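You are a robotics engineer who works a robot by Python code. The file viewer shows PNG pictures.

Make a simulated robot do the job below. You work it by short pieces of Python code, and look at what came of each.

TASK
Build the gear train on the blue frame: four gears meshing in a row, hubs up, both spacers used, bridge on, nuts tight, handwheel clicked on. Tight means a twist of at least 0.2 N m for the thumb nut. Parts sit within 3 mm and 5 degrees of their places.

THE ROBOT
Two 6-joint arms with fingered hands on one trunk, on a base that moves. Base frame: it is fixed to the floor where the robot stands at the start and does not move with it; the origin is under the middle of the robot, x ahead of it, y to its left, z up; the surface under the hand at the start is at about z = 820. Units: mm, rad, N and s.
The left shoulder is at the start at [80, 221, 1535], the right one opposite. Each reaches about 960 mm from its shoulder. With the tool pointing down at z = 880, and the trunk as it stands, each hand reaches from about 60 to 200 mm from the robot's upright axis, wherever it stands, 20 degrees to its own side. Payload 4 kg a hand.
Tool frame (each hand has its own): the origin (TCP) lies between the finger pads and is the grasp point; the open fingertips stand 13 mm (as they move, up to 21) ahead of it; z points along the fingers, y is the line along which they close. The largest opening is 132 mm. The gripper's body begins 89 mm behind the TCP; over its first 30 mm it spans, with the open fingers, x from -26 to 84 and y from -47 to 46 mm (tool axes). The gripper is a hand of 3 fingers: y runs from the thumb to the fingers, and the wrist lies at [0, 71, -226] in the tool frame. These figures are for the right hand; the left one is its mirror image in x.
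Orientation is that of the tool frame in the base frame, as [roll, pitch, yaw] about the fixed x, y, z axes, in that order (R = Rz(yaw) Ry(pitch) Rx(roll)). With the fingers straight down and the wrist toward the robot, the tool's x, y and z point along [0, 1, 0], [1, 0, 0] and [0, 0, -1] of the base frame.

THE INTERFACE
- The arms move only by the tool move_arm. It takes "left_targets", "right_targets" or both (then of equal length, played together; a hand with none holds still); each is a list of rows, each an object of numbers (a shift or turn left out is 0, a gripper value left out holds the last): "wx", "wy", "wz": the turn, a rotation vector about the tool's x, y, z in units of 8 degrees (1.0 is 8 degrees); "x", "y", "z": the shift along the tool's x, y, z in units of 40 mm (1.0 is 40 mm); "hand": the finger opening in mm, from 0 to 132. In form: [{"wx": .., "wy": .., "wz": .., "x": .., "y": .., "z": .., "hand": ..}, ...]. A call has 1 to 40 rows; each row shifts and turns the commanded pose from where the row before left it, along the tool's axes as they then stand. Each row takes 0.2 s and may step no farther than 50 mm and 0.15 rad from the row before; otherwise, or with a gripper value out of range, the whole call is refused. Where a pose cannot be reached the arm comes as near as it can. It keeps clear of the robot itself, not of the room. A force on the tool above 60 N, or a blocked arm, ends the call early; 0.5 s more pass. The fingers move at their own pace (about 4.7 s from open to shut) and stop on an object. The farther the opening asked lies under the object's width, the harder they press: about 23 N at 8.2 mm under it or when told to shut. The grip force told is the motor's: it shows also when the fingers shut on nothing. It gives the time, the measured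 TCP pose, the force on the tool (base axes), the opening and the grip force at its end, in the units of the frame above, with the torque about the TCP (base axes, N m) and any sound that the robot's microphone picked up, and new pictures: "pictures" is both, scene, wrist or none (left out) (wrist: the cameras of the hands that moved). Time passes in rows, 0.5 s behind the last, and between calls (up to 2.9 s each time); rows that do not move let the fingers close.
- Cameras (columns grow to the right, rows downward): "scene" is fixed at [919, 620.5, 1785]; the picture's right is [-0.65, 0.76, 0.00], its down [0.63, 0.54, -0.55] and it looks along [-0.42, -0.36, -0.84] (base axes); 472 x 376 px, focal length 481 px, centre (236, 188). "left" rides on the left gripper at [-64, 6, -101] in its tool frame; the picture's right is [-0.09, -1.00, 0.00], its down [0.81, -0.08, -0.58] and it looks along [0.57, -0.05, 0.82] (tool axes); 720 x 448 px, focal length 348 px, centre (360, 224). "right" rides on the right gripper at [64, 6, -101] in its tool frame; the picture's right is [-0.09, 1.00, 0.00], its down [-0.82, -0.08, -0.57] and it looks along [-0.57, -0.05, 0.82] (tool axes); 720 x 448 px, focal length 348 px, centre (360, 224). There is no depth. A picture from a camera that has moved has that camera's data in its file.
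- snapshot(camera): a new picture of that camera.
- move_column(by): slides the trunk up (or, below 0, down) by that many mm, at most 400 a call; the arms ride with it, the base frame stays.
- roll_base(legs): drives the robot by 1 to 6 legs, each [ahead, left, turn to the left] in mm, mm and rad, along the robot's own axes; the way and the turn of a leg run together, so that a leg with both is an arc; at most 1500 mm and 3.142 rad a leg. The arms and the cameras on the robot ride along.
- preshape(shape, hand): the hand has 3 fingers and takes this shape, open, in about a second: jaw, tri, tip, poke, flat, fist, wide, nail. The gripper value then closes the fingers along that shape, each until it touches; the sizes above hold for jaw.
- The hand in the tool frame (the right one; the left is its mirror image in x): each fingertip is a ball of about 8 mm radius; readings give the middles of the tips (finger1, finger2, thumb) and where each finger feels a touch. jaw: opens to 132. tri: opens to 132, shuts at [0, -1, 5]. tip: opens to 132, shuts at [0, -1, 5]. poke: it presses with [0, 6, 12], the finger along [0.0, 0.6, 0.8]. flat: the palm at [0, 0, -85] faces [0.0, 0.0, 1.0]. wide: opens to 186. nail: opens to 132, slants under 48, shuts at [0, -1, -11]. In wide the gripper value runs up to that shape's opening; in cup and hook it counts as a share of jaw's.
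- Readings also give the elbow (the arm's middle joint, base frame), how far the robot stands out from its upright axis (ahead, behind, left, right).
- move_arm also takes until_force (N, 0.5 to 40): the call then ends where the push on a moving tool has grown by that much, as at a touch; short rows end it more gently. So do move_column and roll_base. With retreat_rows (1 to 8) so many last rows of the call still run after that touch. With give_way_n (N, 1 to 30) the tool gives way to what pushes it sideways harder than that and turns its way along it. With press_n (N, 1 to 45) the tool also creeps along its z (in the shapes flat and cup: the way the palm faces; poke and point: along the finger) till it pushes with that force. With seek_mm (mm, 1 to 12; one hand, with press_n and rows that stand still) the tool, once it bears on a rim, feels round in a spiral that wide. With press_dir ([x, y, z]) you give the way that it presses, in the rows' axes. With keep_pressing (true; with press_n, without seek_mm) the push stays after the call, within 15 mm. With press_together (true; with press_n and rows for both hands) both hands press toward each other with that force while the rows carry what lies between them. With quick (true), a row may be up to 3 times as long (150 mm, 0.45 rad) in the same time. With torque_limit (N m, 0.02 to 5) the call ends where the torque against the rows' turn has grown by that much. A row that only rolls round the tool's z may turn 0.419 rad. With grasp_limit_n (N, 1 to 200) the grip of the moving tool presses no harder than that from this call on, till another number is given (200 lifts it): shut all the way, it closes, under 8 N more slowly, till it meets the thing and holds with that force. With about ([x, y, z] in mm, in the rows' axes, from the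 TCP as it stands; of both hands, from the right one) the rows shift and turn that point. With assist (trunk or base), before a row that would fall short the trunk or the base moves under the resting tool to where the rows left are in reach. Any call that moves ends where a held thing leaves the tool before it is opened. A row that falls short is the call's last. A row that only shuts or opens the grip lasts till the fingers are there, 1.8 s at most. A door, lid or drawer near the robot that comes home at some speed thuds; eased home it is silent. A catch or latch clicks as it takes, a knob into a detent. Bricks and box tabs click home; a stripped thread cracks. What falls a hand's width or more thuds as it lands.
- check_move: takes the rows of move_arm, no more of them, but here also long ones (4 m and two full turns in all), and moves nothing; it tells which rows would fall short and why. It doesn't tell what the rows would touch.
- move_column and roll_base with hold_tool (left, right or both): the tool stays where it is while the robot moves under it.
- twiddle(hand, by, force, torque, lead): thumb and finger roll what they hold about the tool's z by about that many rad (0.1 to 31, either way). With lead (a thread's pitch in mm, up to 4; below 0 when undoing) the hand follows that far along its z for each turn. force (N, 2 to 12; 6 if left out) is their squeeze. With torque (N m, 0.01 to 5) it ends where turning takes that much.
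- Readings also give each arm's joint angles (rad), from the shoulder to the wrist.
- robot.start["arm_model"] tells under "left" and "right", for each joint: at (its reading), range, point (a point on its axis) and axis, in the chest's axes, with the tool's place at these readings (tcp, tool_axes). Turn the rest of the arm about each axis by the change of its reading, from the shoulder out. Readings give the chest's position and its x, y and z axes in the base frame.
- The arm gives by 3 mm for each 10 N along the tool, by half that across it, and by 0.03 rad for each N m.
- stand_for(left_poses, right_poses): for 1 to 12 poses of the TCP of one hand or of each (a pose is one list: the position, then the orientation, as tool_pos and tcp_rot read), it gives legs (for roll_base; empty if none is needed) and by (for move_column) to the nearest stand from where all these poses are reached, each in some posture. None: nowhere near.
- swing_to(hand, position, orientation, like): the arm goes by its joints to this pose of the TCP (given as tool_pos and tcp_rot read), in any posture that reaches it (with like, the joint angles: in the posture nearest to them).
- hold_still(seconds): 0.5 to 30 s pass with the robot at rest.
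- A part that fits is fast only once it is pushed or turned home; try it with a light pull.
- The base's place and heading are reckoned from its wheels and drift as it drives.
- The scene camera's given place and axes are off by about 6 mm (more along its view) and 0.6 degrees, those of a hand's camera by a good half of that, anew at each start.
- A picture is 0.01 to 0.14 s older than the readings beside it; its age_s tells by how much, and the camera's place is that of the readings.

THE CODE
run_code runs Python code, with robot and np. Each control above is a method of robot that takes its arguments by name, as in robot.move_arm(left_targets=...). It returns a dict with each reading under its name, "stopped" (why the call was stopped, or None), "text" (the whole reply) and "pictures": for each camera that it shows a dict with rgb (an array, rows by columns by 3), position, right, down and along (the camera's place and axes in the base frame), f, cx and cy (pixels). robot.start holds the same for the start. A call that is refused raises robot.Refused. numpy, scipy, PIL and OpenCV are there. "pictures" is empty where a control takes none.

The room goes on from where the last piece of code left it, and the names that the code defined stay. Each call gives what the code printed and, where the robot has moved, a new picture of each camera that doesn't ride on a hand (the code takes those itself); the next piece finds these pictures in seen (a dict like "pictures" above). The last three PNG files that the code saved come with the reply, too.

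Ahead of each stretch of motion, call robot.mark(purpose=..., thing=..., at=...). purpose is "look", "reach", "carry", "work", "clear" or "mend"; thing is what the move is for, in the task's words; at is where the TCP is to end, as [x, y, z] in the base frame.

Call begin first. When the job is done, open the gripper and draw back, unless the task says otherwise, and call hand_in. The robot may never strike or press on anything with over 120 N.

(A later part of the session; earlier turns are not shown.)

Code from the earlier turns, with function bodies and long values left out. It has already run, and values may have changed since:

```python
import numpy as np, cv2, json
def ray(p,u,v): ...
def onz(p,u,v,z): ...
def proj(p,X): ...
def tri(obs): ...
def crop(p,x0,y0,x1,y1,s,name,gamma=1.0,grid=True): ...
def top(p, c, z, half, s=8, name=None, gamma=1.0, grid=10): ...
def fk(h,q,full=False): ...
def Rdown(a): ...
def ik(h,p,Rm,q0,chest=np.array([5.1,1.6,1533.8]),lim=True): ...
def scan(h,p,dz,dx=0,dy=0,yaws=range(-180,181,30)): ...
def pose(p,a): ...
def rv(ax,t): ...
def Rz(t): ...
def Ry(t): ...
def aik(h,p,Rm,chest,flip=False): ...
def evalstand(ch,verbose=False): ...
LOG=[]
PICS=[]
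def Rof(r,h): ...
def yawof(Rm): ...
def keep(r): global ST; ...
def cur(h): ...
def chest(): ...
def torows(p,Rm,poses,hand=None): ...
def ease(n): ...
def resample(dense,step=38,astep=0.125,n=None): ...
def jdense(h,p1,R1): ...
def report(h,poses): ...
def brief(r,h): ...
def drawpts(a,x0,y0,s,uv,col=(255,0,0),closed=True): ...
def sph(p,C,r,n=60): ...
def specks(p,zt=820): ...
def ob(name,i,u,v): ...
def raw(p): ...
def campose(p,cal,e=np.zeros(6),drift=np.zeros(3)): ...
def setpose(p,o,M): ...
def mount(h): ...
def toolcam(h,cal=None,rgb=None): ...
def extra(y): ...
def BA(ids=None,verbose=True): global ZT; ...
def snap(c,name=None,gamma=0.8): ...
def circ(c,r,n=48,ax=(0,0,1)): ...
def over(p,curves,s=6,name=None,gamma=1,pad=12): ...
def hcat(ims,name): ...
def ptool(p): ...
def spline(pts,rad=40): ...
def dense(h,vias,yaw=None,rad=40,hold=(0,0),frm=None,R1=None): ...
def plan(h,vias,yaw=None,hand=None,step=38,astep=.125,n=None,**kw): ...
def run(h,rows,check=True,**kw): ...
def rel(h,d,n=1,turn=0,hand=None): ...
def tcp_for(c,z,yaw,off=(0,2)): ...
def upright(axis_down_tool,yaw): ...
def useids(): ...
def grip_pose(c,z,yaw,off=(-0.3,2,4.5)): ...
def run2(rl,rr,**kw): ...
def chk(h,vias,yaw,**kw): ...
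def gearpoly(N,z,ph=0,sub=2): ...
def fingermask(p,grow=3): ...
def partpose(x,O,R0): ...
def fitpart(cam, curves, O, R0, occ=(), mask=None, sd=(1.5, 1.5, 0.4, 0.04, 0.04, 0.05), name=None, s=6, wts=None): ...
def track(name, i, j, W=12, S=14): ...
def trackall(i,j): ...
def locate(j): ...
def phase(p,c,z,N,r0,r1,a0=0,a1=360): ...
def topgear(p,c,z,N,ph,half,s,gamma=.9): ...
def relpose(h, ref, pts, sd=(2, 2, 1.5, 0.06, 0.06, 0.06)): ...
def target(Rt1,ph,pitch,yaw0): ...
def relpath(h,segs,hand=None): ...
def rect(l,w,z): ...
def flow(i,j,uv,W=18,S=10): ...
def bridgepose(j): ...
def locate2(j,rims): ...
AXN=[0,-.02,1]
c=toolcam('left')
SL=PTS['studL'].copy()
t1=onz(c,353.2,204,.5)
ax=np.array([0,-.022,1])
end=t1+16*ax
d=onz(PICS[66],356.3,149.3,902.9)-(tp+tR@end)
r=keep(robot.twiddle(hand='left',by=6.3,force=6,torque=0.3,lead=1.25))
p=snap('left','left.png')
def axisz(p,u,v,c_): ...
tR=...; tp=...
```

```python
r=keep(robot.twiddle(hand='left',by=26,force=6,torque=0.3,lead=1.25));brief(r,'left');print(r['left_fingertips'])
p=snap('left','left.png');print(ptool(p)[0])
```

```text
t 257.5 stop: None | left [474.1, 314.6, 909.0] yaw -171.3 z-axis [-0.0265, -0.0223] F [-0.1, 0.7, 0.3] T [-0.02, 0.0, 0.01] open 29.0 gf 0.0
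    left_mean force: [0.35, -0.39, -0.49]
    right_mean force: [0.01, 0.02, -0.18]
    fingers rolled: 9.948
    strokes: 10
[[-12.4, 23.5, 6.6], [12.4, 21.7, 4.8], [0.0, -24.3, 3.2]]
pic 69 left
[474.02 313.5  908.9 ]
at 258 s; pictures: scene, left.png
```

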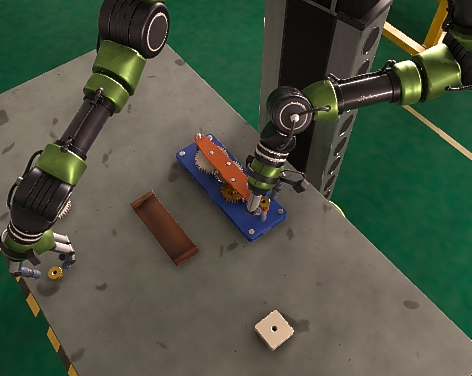

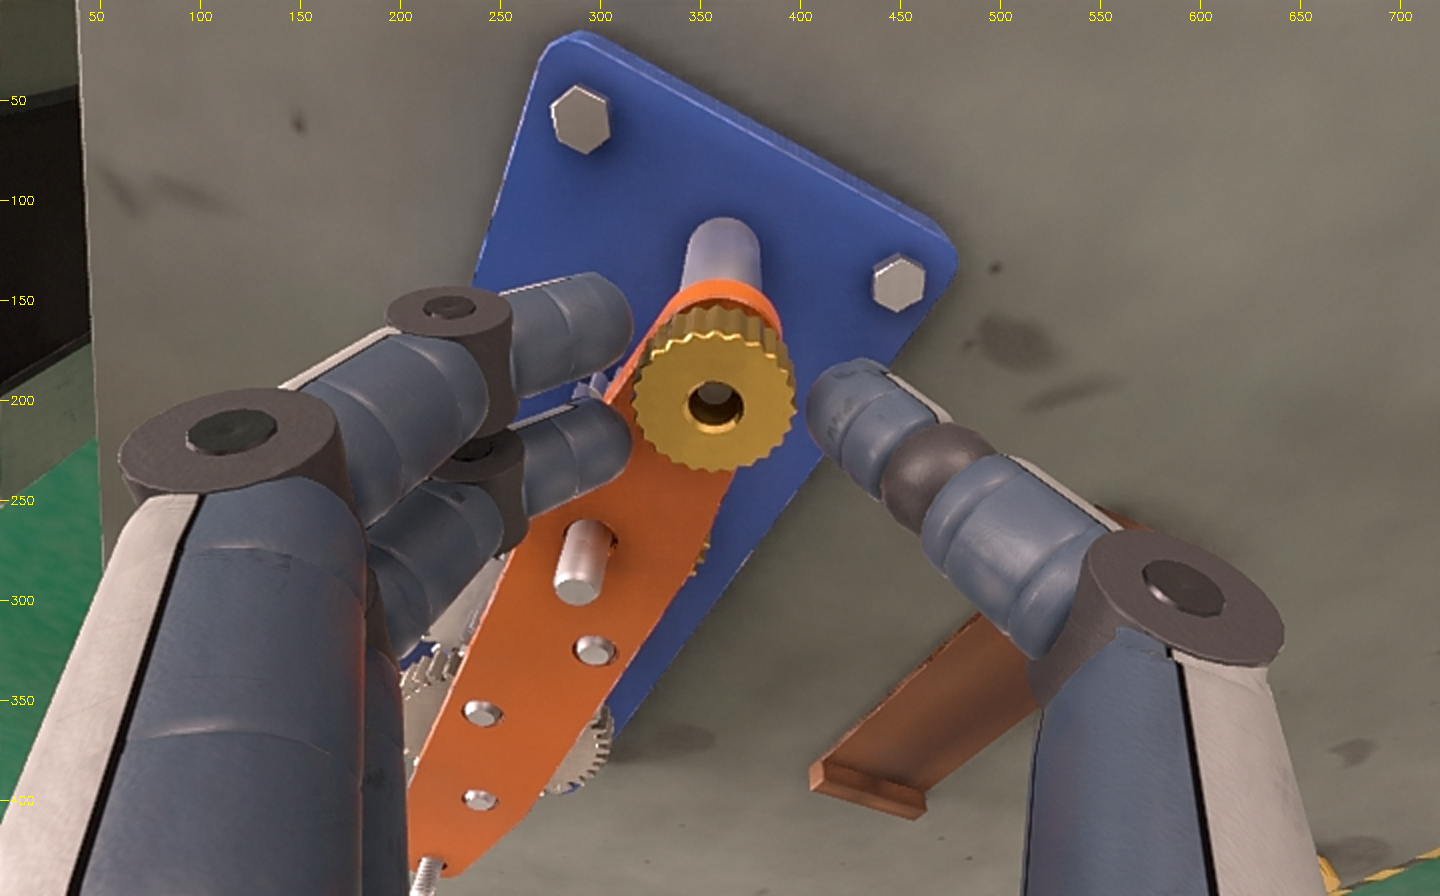

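```python
r=keep(robot.twiddle(hand='left',by=16,force=6,torque=0.3,lead=1.25));brief(r,'left');print(r['left_fingertips'])
p=snap('left','left.png');print(ptool(p)[0])
```

```text
t 316.1 stop: None | left [475.6, 313.2, 907.8] yaw -170.5 z-axis [-0.0331, -0.0177] F [0.3, 0.6, 0.4] T [-0.01, 0.0, 0.0] open 27.6 gf 0.1
    left_mean force: [-0.19, 0.02, -0.42]
    right_mean force: [-0.26, 0.24, 0.13]
    fingers rolled: 9.425
    strokes: 9
[[-12.4, 23.5, 6.6], [11.6, 22.5, 6.1], [-0.2, -24.5, 5.1]]
pic 70 left
[475.28 312.23 906.35]
at 316 s; pictures: scene, left.png
```

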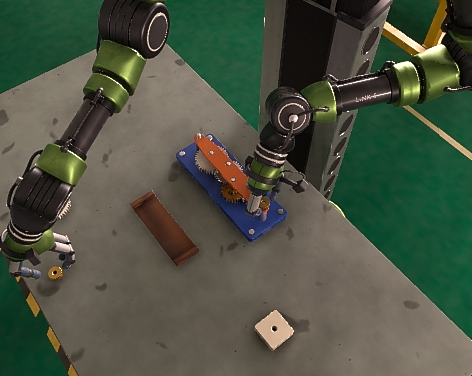

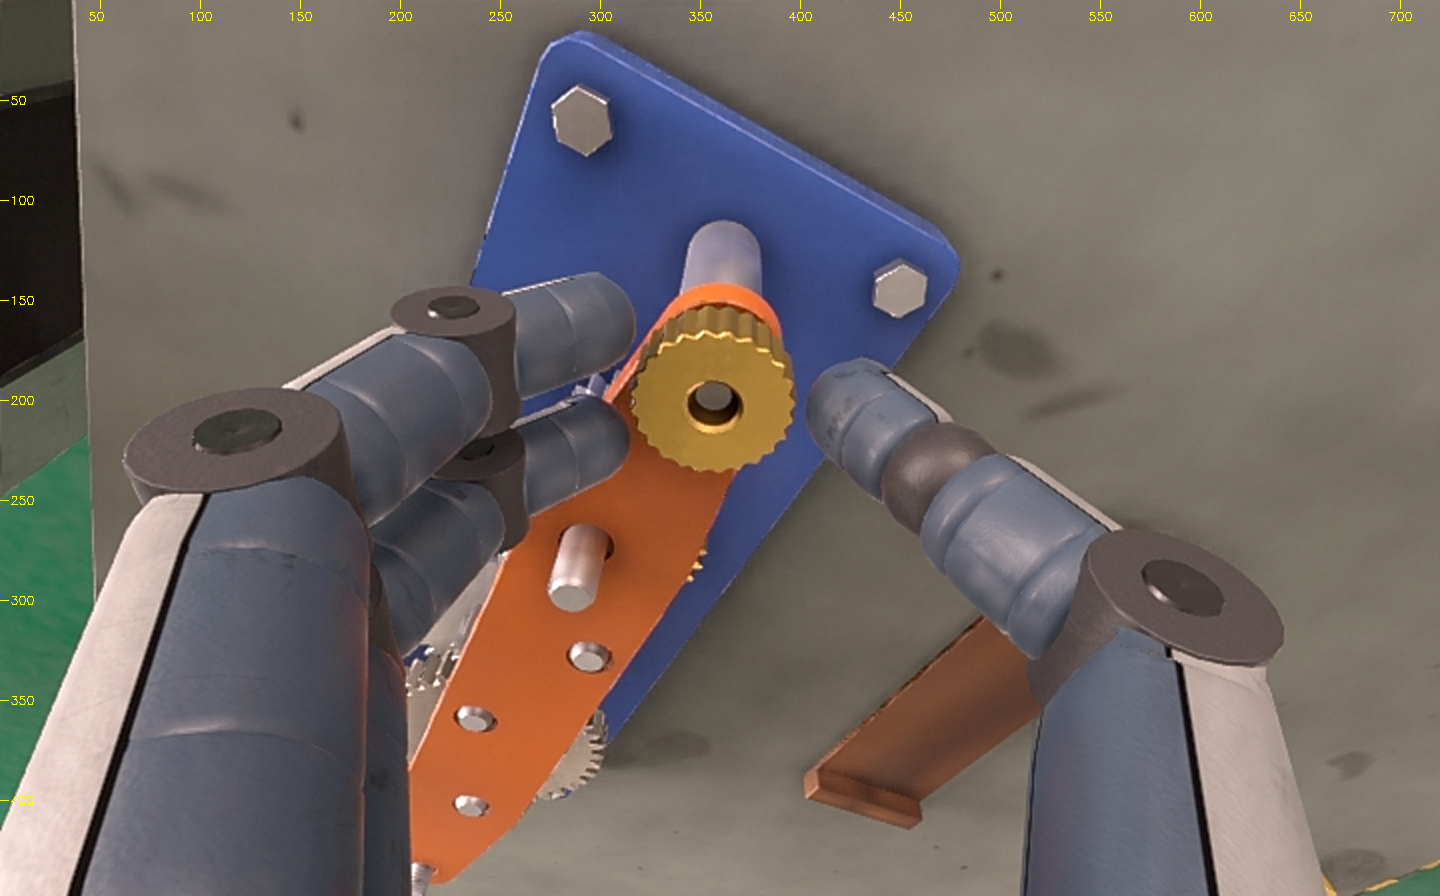

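```python
for j,l,uv in [(69,[('bolt3',290.5,59.7),('bolt4',449.5,142.7),('pin1',297.7,326.5),('pin2',241,358)],(357.3,202.7)),(70,[('bolt3',291,60.5),('bolt4',450.3,145.7),('pin1',294.7,329.7),('pin2',237,360.7)],(357,202.7))]:
    for n,u,v in l: ob(n,j,u,v)
    tp,tR=locate(j);print(tp,axisz(PICS[j],*uv,SL))
r=keep(robot.twiddle(hand='left',by=8,force=6,torque=0.3,lead=1.25));brief(r,'left');print(r['left_fingertips'])
p=snap('left','left.png');print(ptool(p)[0])
```

```text
located 4 0.667142476791156
[474.55 312.61 909.02] (np.float64(908.3294671440692), array([0.15, 0.03]))
located 4 0.4113242638925101
[474.73 312.57 906.94] (np.float64(906.3884816332907), array([0.21, 0.04]))
t 379.6 stop: None | left [471.0, 311.5, 905.5] yaw -169.8 z-axis [-0.0435, -0.0099] F [1.5, 0.6, 0.3] T [0.0, -0.01, -0.02] open 28.7 gf 0.1
    left_mean force: [0.21, 0.08, -0.31]
    left_touch: [-, -, [-0.9, -16.0, 4.6]]
    right_mean force: [-0.36, 0.16, 0.03]
    fingers rolled: 6.283
    strokes: 9
[[-12.3, 22.2, 5.2], [11.8, 21.7, 6.1], [0.2, -23.9, 4.1]]
pic 71 left
[471.9  310.49 904.18]
at 380 s; pictures: scene, left.png
```

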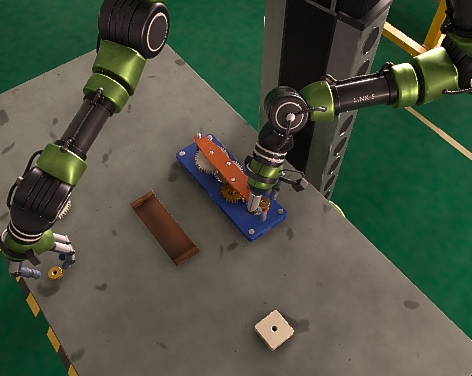

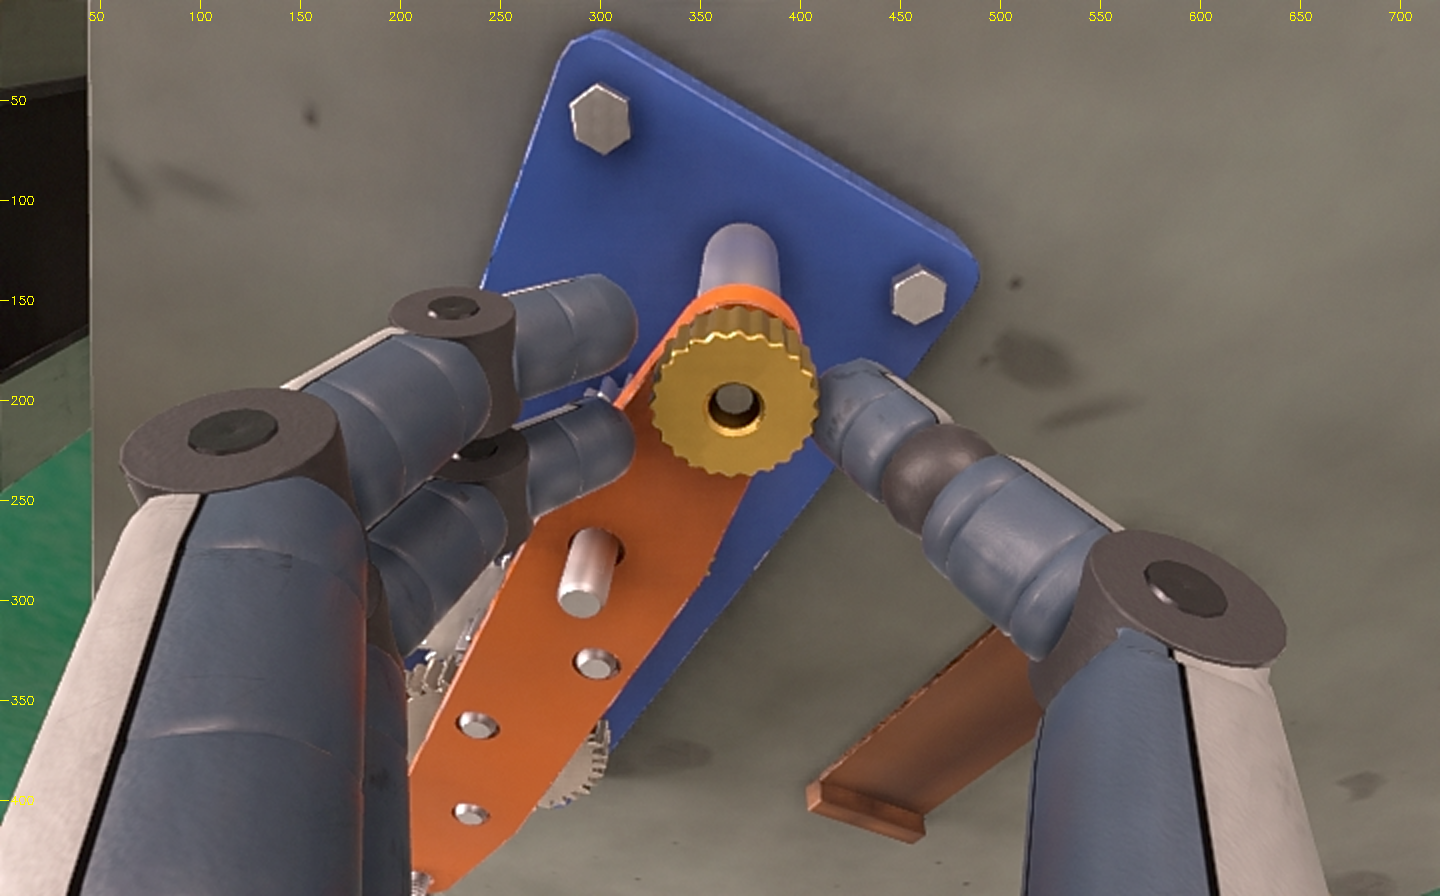

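```python
print(r['text'][-600:]);print([k for k in r])
for n,u,v in [('bolt3',300.7,59.7),('bolt4',459.5,149),('pin1',298.3,333.3),('pin2',238.3,364.3)]: ob(n,71,u,v)
tp,tR=locate(71);print(tp,axisz(PICS[71],367.7,204.5,SL))
hcat([crop(PICS[i],305,130,420,245,5,None,.8) for i in (69,70,71)],'a.png')
```

```text
mean force: [-0.36, 0.16, 0.03]
right_ft_torque: [-0.04, -0.01, 0.01]
right_opening: 42.7
right_gripper_force: 0.1
right_shape: tip
right_fingertips: [[12.0, 29.0, 5.0], [-13.1, 28.7, 5.2], [0.2, -29.6, 3.9]]
right_joint angles: [-0.257, 0.428, 0.0, 0.923, -0.503, -0.836, -2.286]
right_elbow: [483.0, 3.8, 1206.6]
trunk travel left (down, up): [-787.0, 53.0]
robot x, y, heading: [213.6, 172.6, 0.004]
stands out: [712.0, 290.0, 420.0, 308.0]
chest position: [219.6, 176.4, 1535.5]
chest axes: [[1.0, 0.0068, -0.0018], [-0.0068, 1.0, -0.0005], [0.0018, 0.0005, 1.0]]
fingers rolled: 6.283
strokes: 9
['stopped', 'text', 't', 'left_tool_pos', 'left_tcp_rot', 'left_force', 'left_mean force', 'left_ft_torque', 'left_opening', 'left_gripper_force', 'left_shape', 'left_fingertips', 'left_touch', 'left_joint angles', 'left_elbow', 'right_tool_pos', 'right_tcp_rot', 'right_force', 'right_mean force', 'right_ft_torque', 'right_opening', 'right_gripper_force', 'right_shape', 'right_fingertips', 'right_joint angles', 'right_elbow', 'trunk travel left (down, up)', 'robot x, y, heading', 'stands out', 'chest position', 'chest axes', 'fingers rolled', 'strokes', 'pictures']
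located 4 0.5930017012329358
[471.51 310.63 904.6 ] (np.float64(906.6783169111652), array([0.19, 0.05]))
at 380 s; pictures: a.png
```

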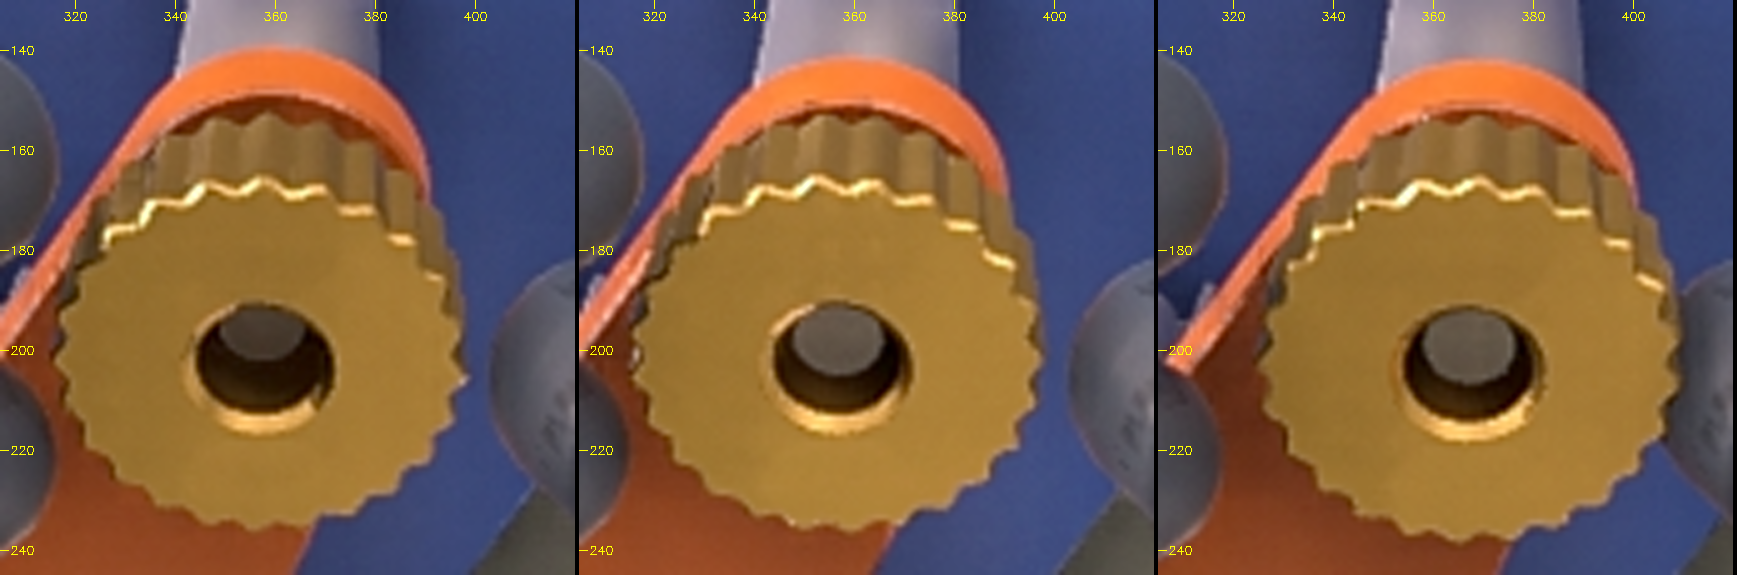

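```python
NC=np.array([-.3,1.8,4.5])
R1=upright(AXN,-150);g=np.r_[SL[:2],902.3]-R1@NC
r=run('left',plan('left',[g],R1=R1,hand=34,frm=(tp,tR),astep=.1))
r=run('left',[{'hand':0}]*6,grasp_limit_n=22);print(r['left_fingertips'])
p=snap('left','left.png')
r=run('left',[{'wz':1.5/8}]*20,about=NC.tolist(),torque_limit=0.27,check=False)
p=snap('left','a.png')
```

```text
t 381.2 stop: None | left [474.5, 314.3, 907.8] yaw -150.1 z-axis [-0.0157, -0.016] F [-0.4, -0.1, 0.2] T [-0.03, -0.01, 0.02] open 34.2 gf 0.0
    left joints allow a turn about the tool's z of: [0.873, -1.047]
t 383.4 stop: None | left [475.5, 314.5, 907.1] yaw -150.1 z-axis [-0.0157, -0.016] F [2.0, 0.5, 0.4] T [-0.03, 0.04, 0.03] open 19.3 gf 22.0
    left_mean force: [1.04, 0.3, 0.29]
    left_touch: [[-8.6, 12.5, 5.1], [9.2, 13.2, 3.7], [0.6, -11.4, 2.3]]
    right_mean force: [-0.02, -0.12, 0.19]
    left joints allow a turn about the tool's z of: [0.873, -1.047]
[[-12.7, 17.2, 4.3], [11.8, 17.6, 5.0], [0.0, -16.9, 2.8]]
pic 72 left
t 390.3 stop: None | left [475.6, 313.0, 907.2] yaw -179.5 z-axis [-0.0194, -0.0152] F [-0.7, -5.1, 0.3] T [-0.05, 0.01, 0.21] open 19.8 gf 21.9
    left_touch: [[-9.5, 14.3, 4.8], [7.7, 12.4, 4.2], [0.1, -10.8, 2.8]]
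    left joints allow a turn about the tool's z of: [0.349, -1.571]
pic 73 left
at 390 s; pictures: scene, left.png, a.png
```

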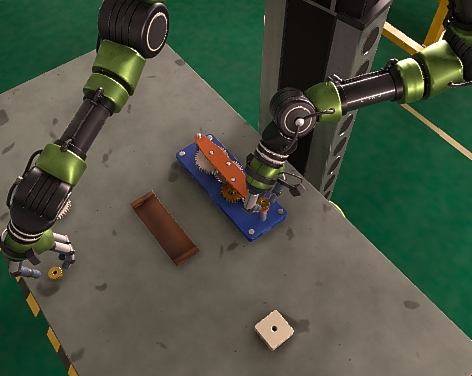

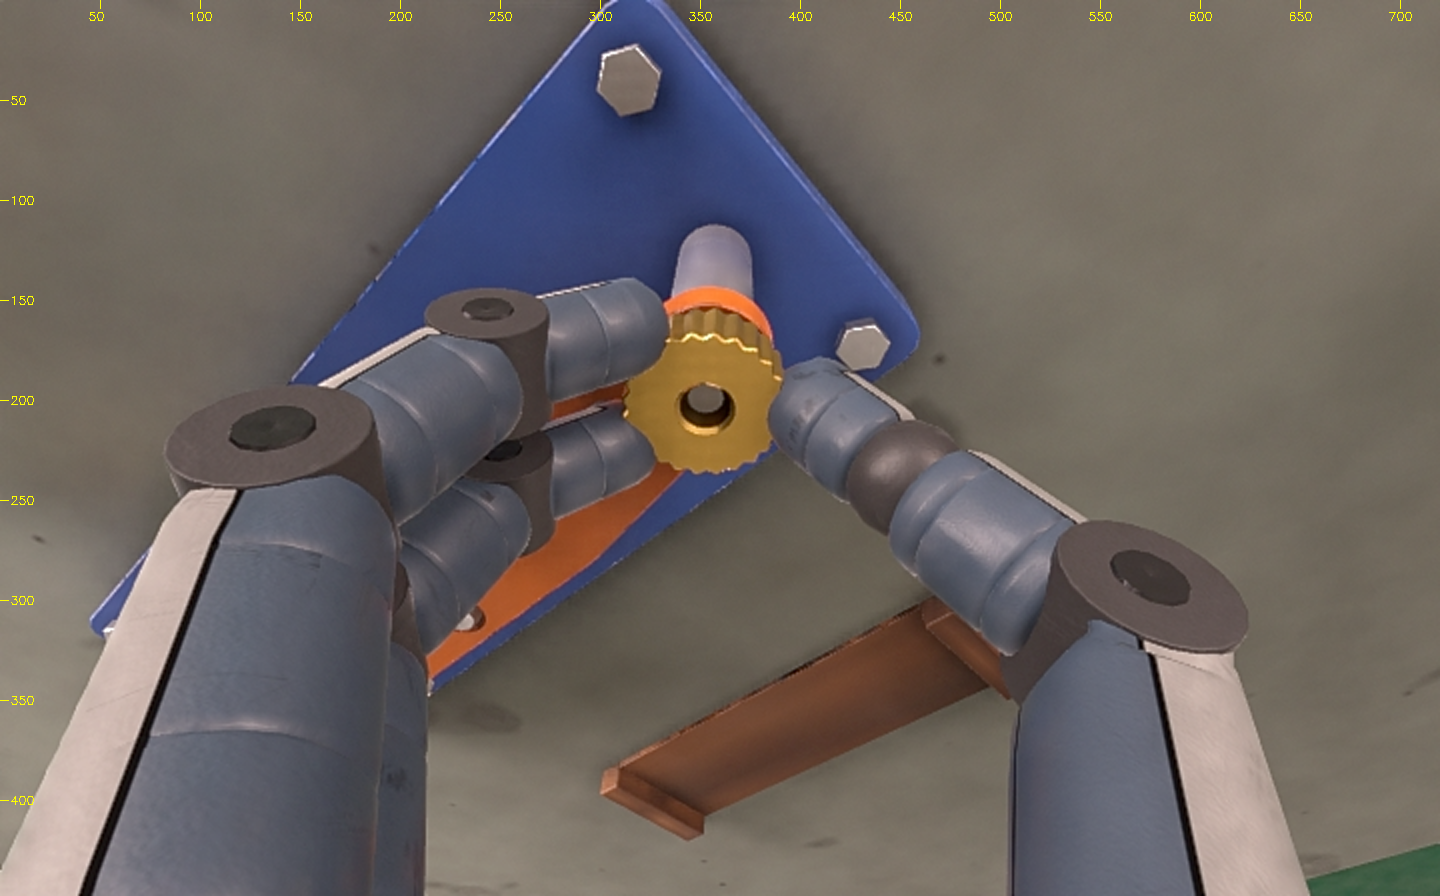

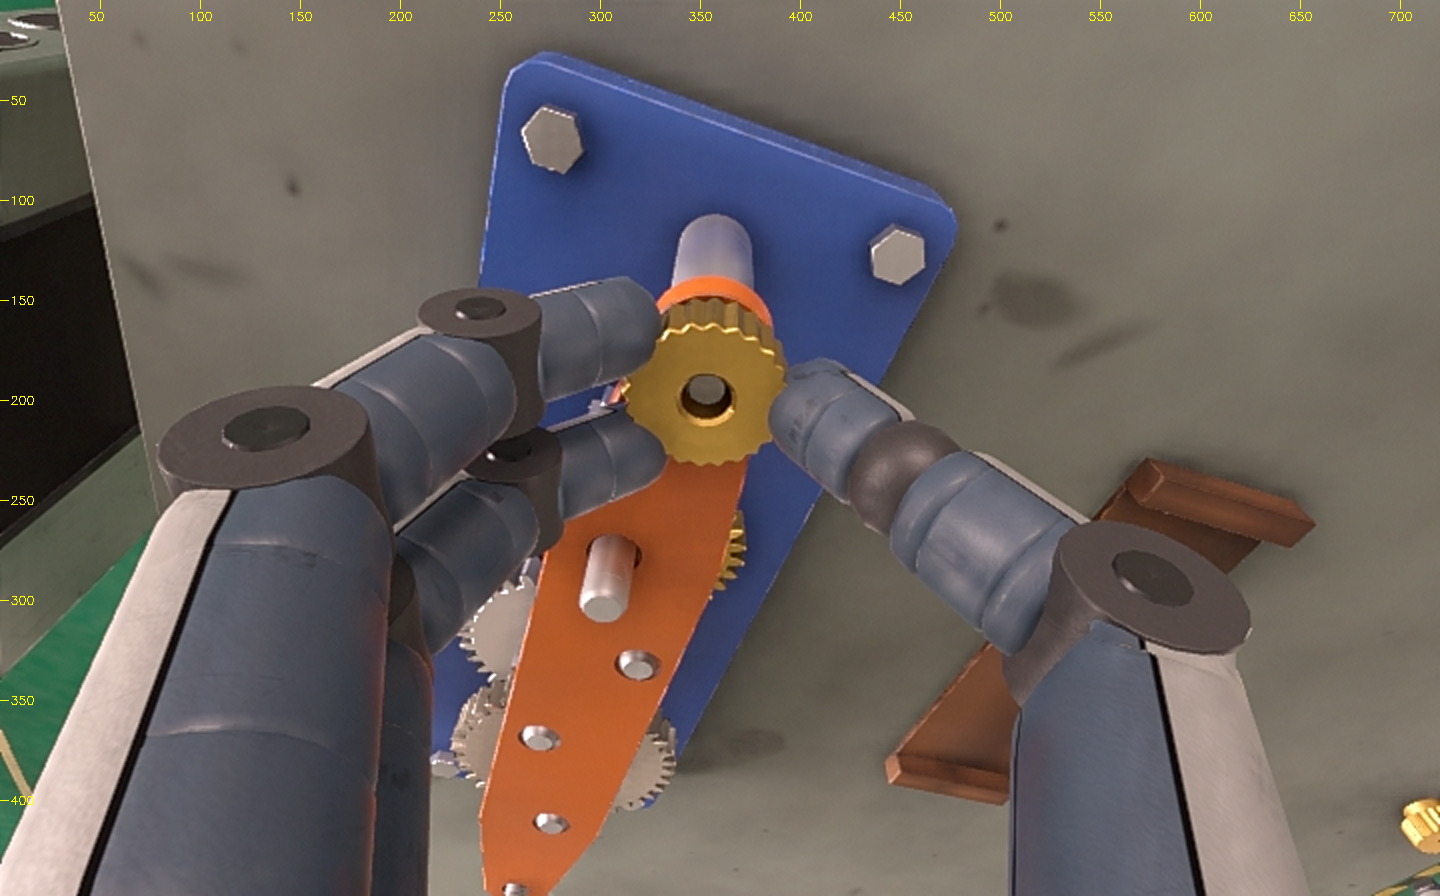

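```python
r=run('left',[{'wz':1.5/8,'hand':0}]*5,about=NC.tolist(),torque_limit=0.12,check=False,grasp_limit_n=200)
p=snap('left')
Ts=[robot.snapshot(camera='scene').get('left_ft_torque') for k in range(3)];print(Ts)
hcat([crop(PICS[i],305,130,420,245,5,None,.8) for i in (72,73,74)],'a.png')
```

```text
t 391.9 stop: None | left [476.3, 311.0, 906.6] yaw 172.8 z-axis [-0.0136, -0.0154] F [-1.9, -8.9, 0.0] T [0.01, 0.01, 0.21] open 19.5 gf 23.4
    left_touch: [[-9.2, 14.1, 5.3], [7.8, 10.4, 3.7], [-0.9, -11.0, 3.1]]
    left joints allow a turn about the tool's z of: [0.175, -1.745]
pic 74 left
[None, None, None]
at 392 s; pictures: scene, a.png
```

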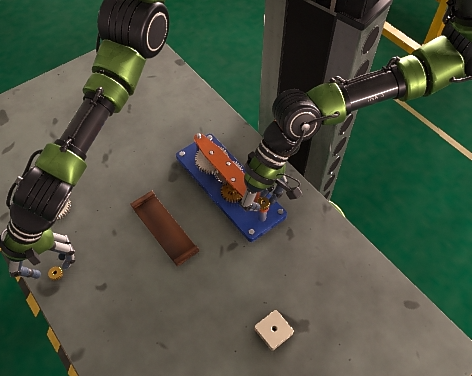

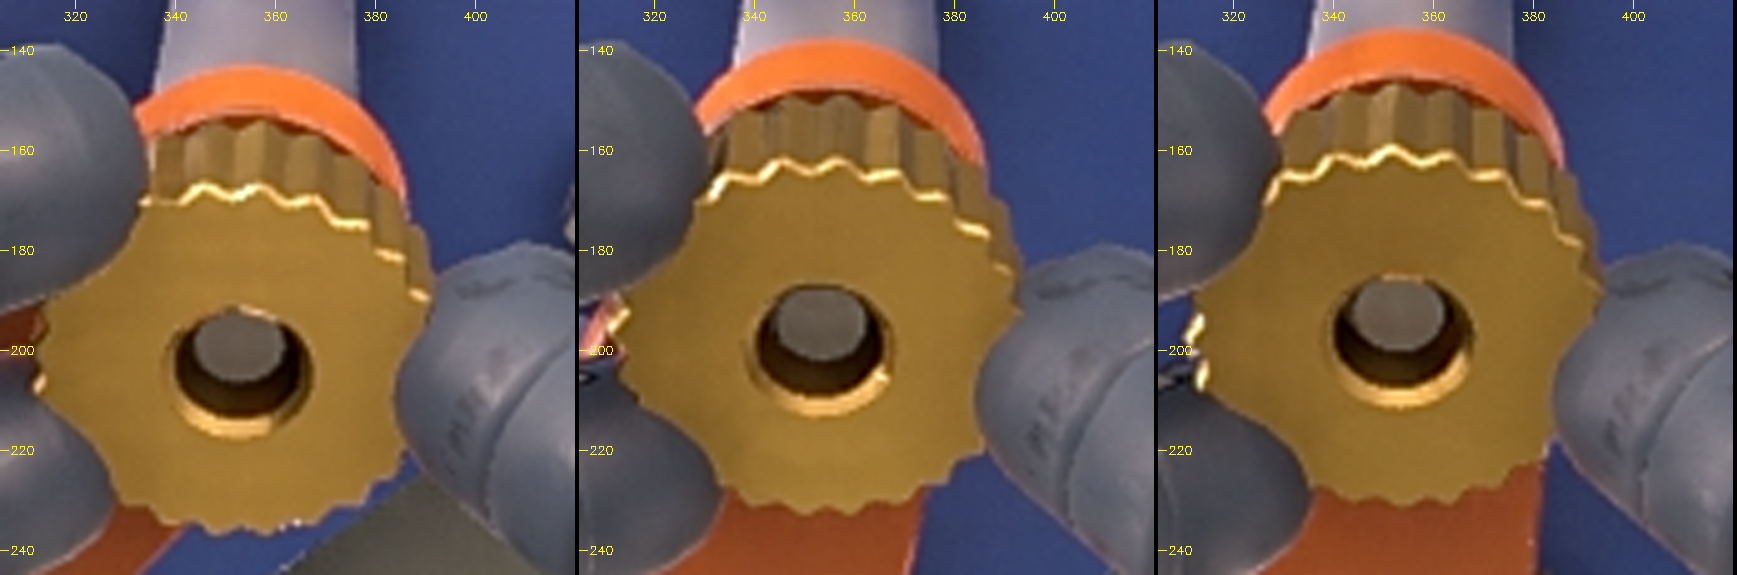

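```python
def twist(r,h,S_):
    F=np.array(r.get(h+'_mean force',r[h+'_force']));d=(S_-np.array(r[h+'_tool_pos']))/1000
    return round(r[h+'_ft_torque'][2]-(d[0]*F[1]-d[1]*F[0]),3)
for k in range(4):
    r=keep(robot.hold_still(seconds=0.5));print(r['t'],r['left_ft_torque'],r['left_force'],r.get('left_mean force'),twist(r,'left',SL),r['left_gripper_force'])
print(r['text'][:700])
print(np.mean([l['left_ft_torque'][2] for l in LOG if 'left_ft_torque' in l and l['t']<380]),np.std([l['left_ft_torque'][2] for l in LOG if 'left_ft_torque' in l and l['t']<380]))
```

```text
392.4 [-0.02, 0.03, 0.22] [-1.4, -9.8, -0.4] [-1.92, -8.99, -0.07] 0.191 23.1
392.9 [-0.02, 0.02, 0.2] [-1.6, -9.2, 0.3] [-1.73, -9.25, 0.0] 0.17 23.3
393.4 [0.01, 0.01, 0.17] [-1.2, -9.1, -0.4] [-1.85, -9.25, 0.09] 0.14 23.4
393.9 [-0.01, 0.02, 0.23] [-1.8, -9.1, 0.1] [-2.23, -9.2, 0.16] 0.2 23.3
t: 393.9
left_tool_pos: [476.2, 311.0, 906.6]
left_tcp_rot: [3.13, -0.017, -1.698]
left_force: [-1.8, -9.1, 0.1]
left_mean force: [-2.23, -9.2, 0.16]
left_ft_torque: [-0.01, 0.02, 0.23]
left_opening: 19.4
left_gripper_force: 23.3
left_shape: tip
left_fingertips: [[-12.1, 19.2, 5.3], [11.7, 15.0, 4.1], [0.0, -16.9, 2.8]]
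left_touch: [[-9.0, 14.1, 4.0], [8.3, 10.9, 4.2], [-1.0, -10.9, 3.1]]
left_joint angles: [-0.572, -0.667, 0.0, 2.105, -0.356, -0.826, -2.538]
left_elbow: [126.4, 503.1, 1217.0]
right_tool_pos: [860.7, 64.8, 870.0]
right_tcp_rot: [3.117, 0.002, -1.921]
right_force: [0.0, 0.3, -0.1]
right_mean force: [0.14, -0.04, -0.45]
right_ft_torque: [0.02, 0.01, -0.02]
right_opening: 42.7

-0.001267605633802817 0.021357426222051917
at 394 s; pictures: scene
```

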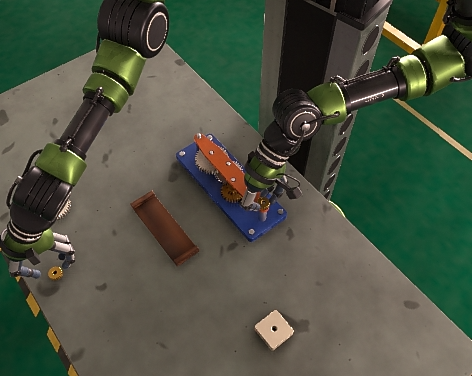

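```python
for n,u,v in [('bolt3',276.3,70),('bolt4',449,128.7),('pin1',318.7,334),('pin2',269.3,370.3)]: ob(n,73,u,v)
locate(73);trackall(73,74);tp,tR=locate(74);print(tp)
r=run('left',[{'hand':31}],check=False)
p=snap('left');trackall(74,p['id']);tp,tR=locate(p['id']);print(tp)
R1=upright(AXN,-140);g=np.r_[SL[:2],902.0]-R1@NC
r=run('left',plan('left',[g],R1=R1,frm=(tp,tR),astep=.14))
r=run('left',[{'hand':0}]*6,check=False);print(r['left_fingertips'])
r=run('left',[{'y':-1/40}]*5+[{},{},{}],until_force=18,check=False);print(r['left_fingertips'],Rof(r,'left').T@r['left_force'])
p=snap('left','left.png')
```

```text
located 4 0.44872135400908064
{'bolt4': 0.88, 'pin2': 0.94, 'pin1': 0.96, 'bolt3': 0.87}
located 4 0.4856134598113613
[475.62 310.26 906.85]
t 396.5 stop: None | left [476.1, 310.5, 906.2] yaw 172.9 z-axis [-0.0171, -0.019] F [-0.3, -0.8, -0.1] T [0.04, -0.04, -0.04] open 31.0 gf 0.0
    left_mean force: [-0.31, -1.05, 0.34]
    right_mean force: [-0.21, 0.04, -0.17]
    left joints allow a turn about the tool's z of: [0.175, -1.745]
pic 75 left
{'bolt4': 0.92, 'pin2': 0.96, 'pin1': 0.95, 'bolt3': 0.87}
located 4 0.41734577898716907
[475.29 309.78 906.51]
t 398.7 stop: None | left [475.0, 319.5, 907.5] yaw -140.5 z-axis [-0.0139, -0.0076] F [-1.1, -0.6, -0.7] T [-0.03, 0.01, -0.02] open 31.8 gf 0.1
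    left joints allow a turn about the tool's z of: [0.873, -0.873]
t 400.8 stop: None | left [475.1, 319.5, 907.0] yaw -140.5 z-axis [-0.0168, -0.0073] F [-0.4, 0.3, -1.0] T [0.01, 0.06, 0.04] open 22.0 gf 15.9
    left_mean force: [-0.61, 0.1, -0.05]
    left_touch: [[-8.3, 13.5, 5.5], [7.9, 15.6, 5.1], [1.3, -10.5, 2.9]]
    right_mean force: [-0.11, -0.21, -0.2]
    left joints allow a turn about the tool's z of: [0.873, -0.873]
[[-12.7, 17.0, 4.9], [11.9, 21.6, 4.4], [0.2, -16.0, 3.1]]
t 402.6 stop: None | left [476.5, 317.8, 907.2] yaw -140.5 z-axis [-0.0187, -0.0128] F [-6.4, -5.0, -0.2] T [-0.06, 0.08, 0.05] open 21.2 gf 22.9
    left_mean force: [-6.85, -6.55, -0.01]
    left_touch: [[-7.6, 14.3, 4.4], [9.2, 16.5, 5.0], [1.0, -9.0, 3.3]]
    right_mean force: [-0.15, -0.11, 0.04]
    left joints allow a turn about the tool's z of: [0.873, -0.873]
[[-12.0, 17.2, 5.3], [11.9, 21.6, 4.4], [0.1, -13.4, 1.8]] [-0.22  8.11  0.38]
pic 76 left
at 403 s; pictures: scene, left.png
```

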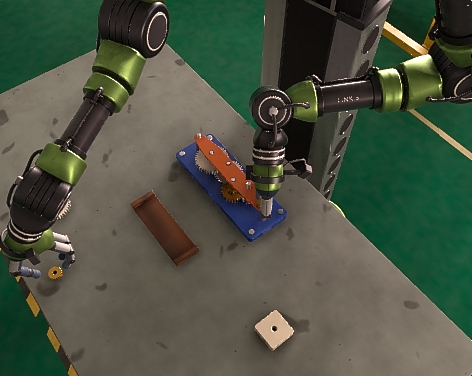

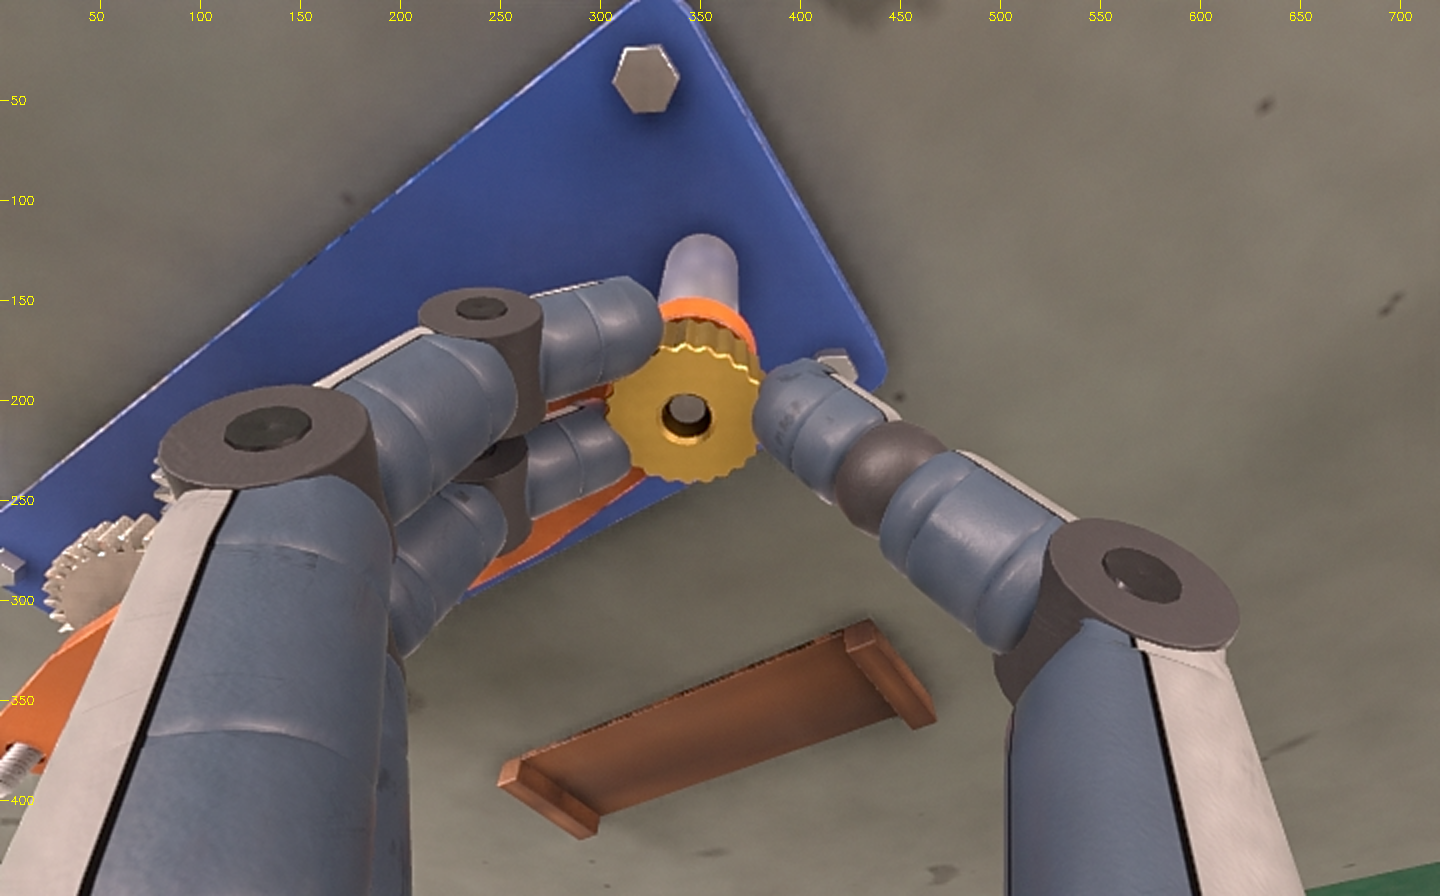

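```python
r=run('left',[{'y':-1/40}]*3+[{},{}],until_force=10,check=False);print(r['left_fingertips'],Rof(r,'left').T@r['left_force'],twist(r,'left',SL))
pa=snap('left')
r=run('left',[{'wz':2.5/8}]*9,about=[1,9,4.5],torque_limit=0.27,check=False);print(r['left_fingertips'],Rof(r,'left').T@r['left_force'],twist(r,'left',SL))
pb=snap('left')
hcat([crop(q,295,130,410,250,6,None,.8) for q in (pa,pb)],'a.png')
```

```text
t 403.8 stop: None | left [476.8, 319.0, 907.4] yaw -140.6 z-axis [-0.0208, -0.0119] F [-12.9, -9.5, -1.2] T [-0.11, 0.14, 0.01] open 21.5 gf 23.0
    left_mean force: [-12.29, -9.24, -0.05]
    left_touch: [[-8.0, 16.3, 5.1], [9.4, 19.4, 5.7], [1.2, -6.7, 1.4]]
    right_mean force: [0.29, -0.24, 0.25]
    left joints allow a turn about the tool's z of: [0.873, -0.873]
[[-12.8, 19.3, 5.8], [12.2, 23.2, 4.7], [-0.1, -12.7, 2.1]] [-0.84 15.97  1.58] 0.049
pic 77 left
t 407.8 stop: stopped in row 9 (left hand): the torque grew by the amount asked; the commanded pose is now the measured one | left [478.9, 317.9, 907.1] yaw -161.3 z-axis [-0.0268, -0.0101] F [-9.8, -5.0, 0.7] T [-0.01, 0.04, 0.2] open 21.1 gf 22.9
    left_touch: [[-8.4, 16.0, 5.3], [8.9, 18.0, 5.2], [0.0, -7.0, 2.9]]
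    left joints allow a turn about the tool's z of: [0.524, -1.222]
    stopped in row 9 (left hand): the torque grew by the amount asked; the commanded pose is now the measured one
[[-12.8, 19.3, 5.8], [12.2, 22.0, 4.3], [0.4, -12.8, 2.7]] [ 1.59 10.9  -0.39] 0.217
pic 78 left
at 408 s; pictures: scene, a.png
```

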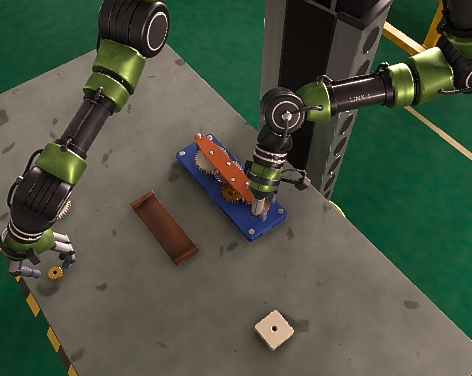

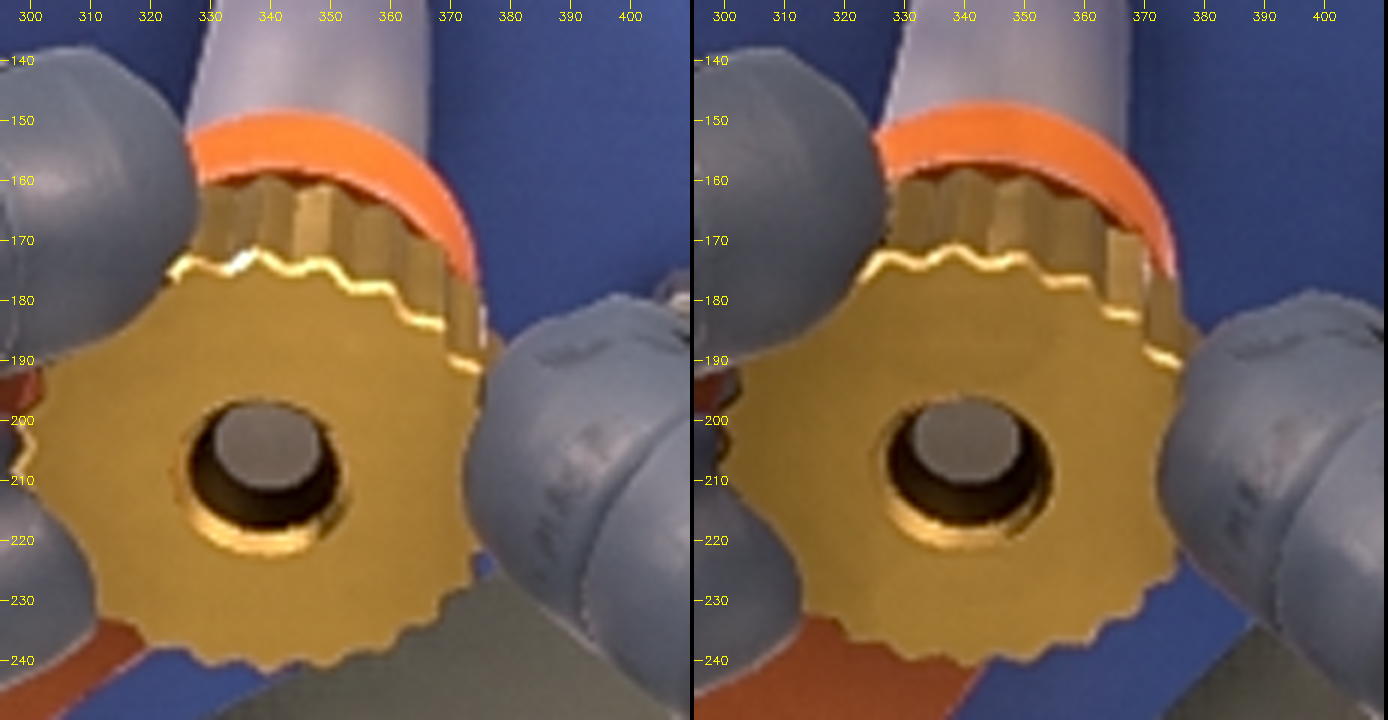

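```python
r=run('left',[{'y':-1.5/40}]*3+[{},{}],until_force=14,check=False);print(r['left_fingertips'],Rof(r,'left').T@r['left_force'],twist(r,'left',SL))
pa=snap('left')
r=run('left',[{'wz':2.5/8}]*8+[{},{}],about=[1,12,4.5],torque_limit=0.17,check=False);print(r['left_fingertips'],Rof(r,'left').T@r['left_force'],twist(r,'left',SL))
pb=snap('left')
for k in range(3):
    r=keep(robot.hold_still(seconds=0.5));print(r['left_ft_torque'],r.get('left_mean force'),twist(r,'left',SL))
hcat([crop(q,285,130,400,250,6,None,.8) for q in (pa,pb)],'a.png')
```

```text
t 409.4 stop: None | left [480.2, 318.1, 906.7] yaw -161.4 z-axis [-0.0293, -0.012] F [-12.4, -6.6, -0.1] T [-0.07, 0.16, 0.18] open 22.7 gf 23.4
    left_mean force: [-13.98, -7.61, -0.07]
    left_touch: [[-7.9, 17.7, 5.1], [9.7, 19.8, 5.0], [-0.1, -4.0, 0.6]]
    right_mean force: [0.11, -0.1, -0.13]
    left joints allow a turn about the tool's z of: [0.524, -1.222]
[[-11.9, 20.8, 4.8], [12.4, 24.0, 4.5], [-0.4, -10.9, 1.2]] [ 2.3  13.85  0.54] 0.195
pic 79 left
t 412.0 stop: None | left [482.7, 319.2, 904.9] yaw 179.3 z-axis [-0.0267, -0.0087] F [-11.3, 3.6, 1.7] T [-0.01, 0.11, 0.13] open 21.8 gf 23.2
    left_mean force: [-11.87, 3.63, 1.51]
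    left_touch: [[-7.7, 14.7, 4.9], [10.0, 19.0, 3.8], [0.7, -5.2, 1.1]]
    right_mean force: [-0.01, -0.08, 0.26]
    left joints allow a turn about the tool's z of: [0.175, -1.571]
[[-12.6, 18.0, 4.8], [11.4, 25.1, 4.7], [-0.4, -10.9, 1.2]] [-3.45 11.39 -1.43] 0.232
pic 80 left
[-0.01, 0.12, 0.14] [-11.79, 3.77, 0.87] 0.243
[-0.01, 0.13, 0.16] [-10.8, 3.76, 0.87] 0.257
[-0.01, 0.09, 0.18] [-11.97, 3.39, 1.28] 0.28
at 414 s; pictures: scene, a.png
```

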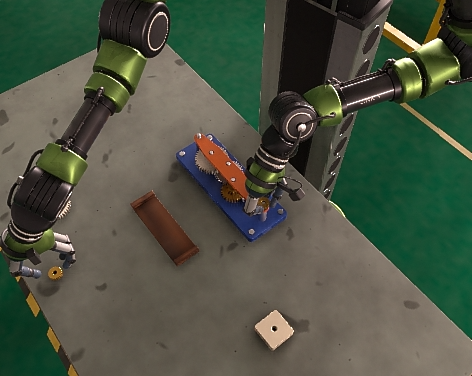

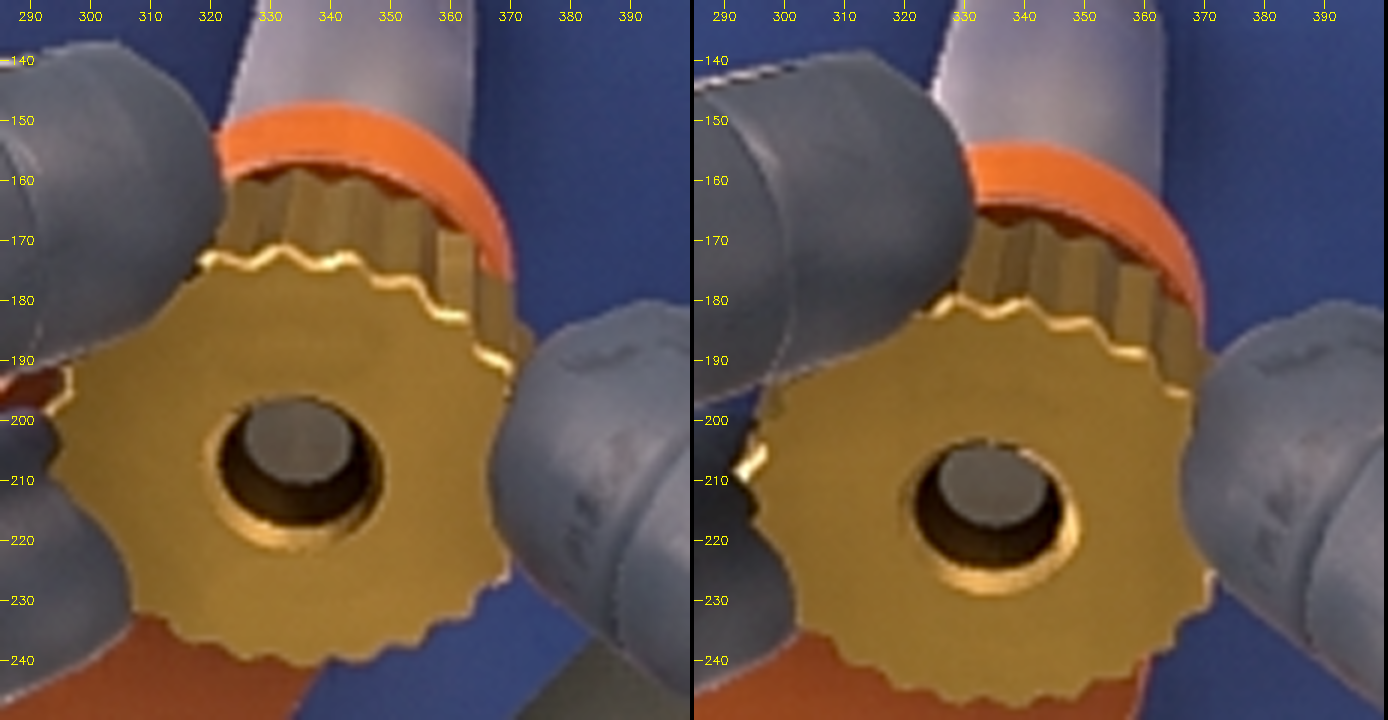

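```python
p0=cur('left')[0];pr=cur('right')[0]
for gl,yl in [([560,520,950],-110),([600,580,950],-100),([620,640,950],-90)]:
    rl=plan('left',[p0+[0,0,45],[560,420,950],gl],yl,rad=[25,60],hold=(25,0),n=24)
    for yr in (165,185):
        rr=plan('right',[pr+[0,0,90],[560,150,960],[457,260,960],[457,260,915]],yr,rad=[40,60,10],n=24)
        print(gl,yr,robot.check_move(left_targets=rl,right_targets=rr)['text'].split('\n')[0][:200])
print(onz(PICS[60],145.7,43.2,845),onz(PICS[60],145.7,43.2,840))
crop(PICS[60],125,25,165,65,16,'a.png',.7);
```

```text
[560, 520, 950] 165 every row is in reach
[560, 520, 950] 185 every row is in reach
[600, 580, 950] 165 every row is in reach
[600, 580, 950] 185 every row is in reach
[620, 640, 950] 165 every row is in reach
[620, 640, 950] 185 every row is in reach
[ 243.37 -301.68  845.  ] [ 239.78 -306.57  840.  ]
at 414 s; pictures: scene, a.png
```

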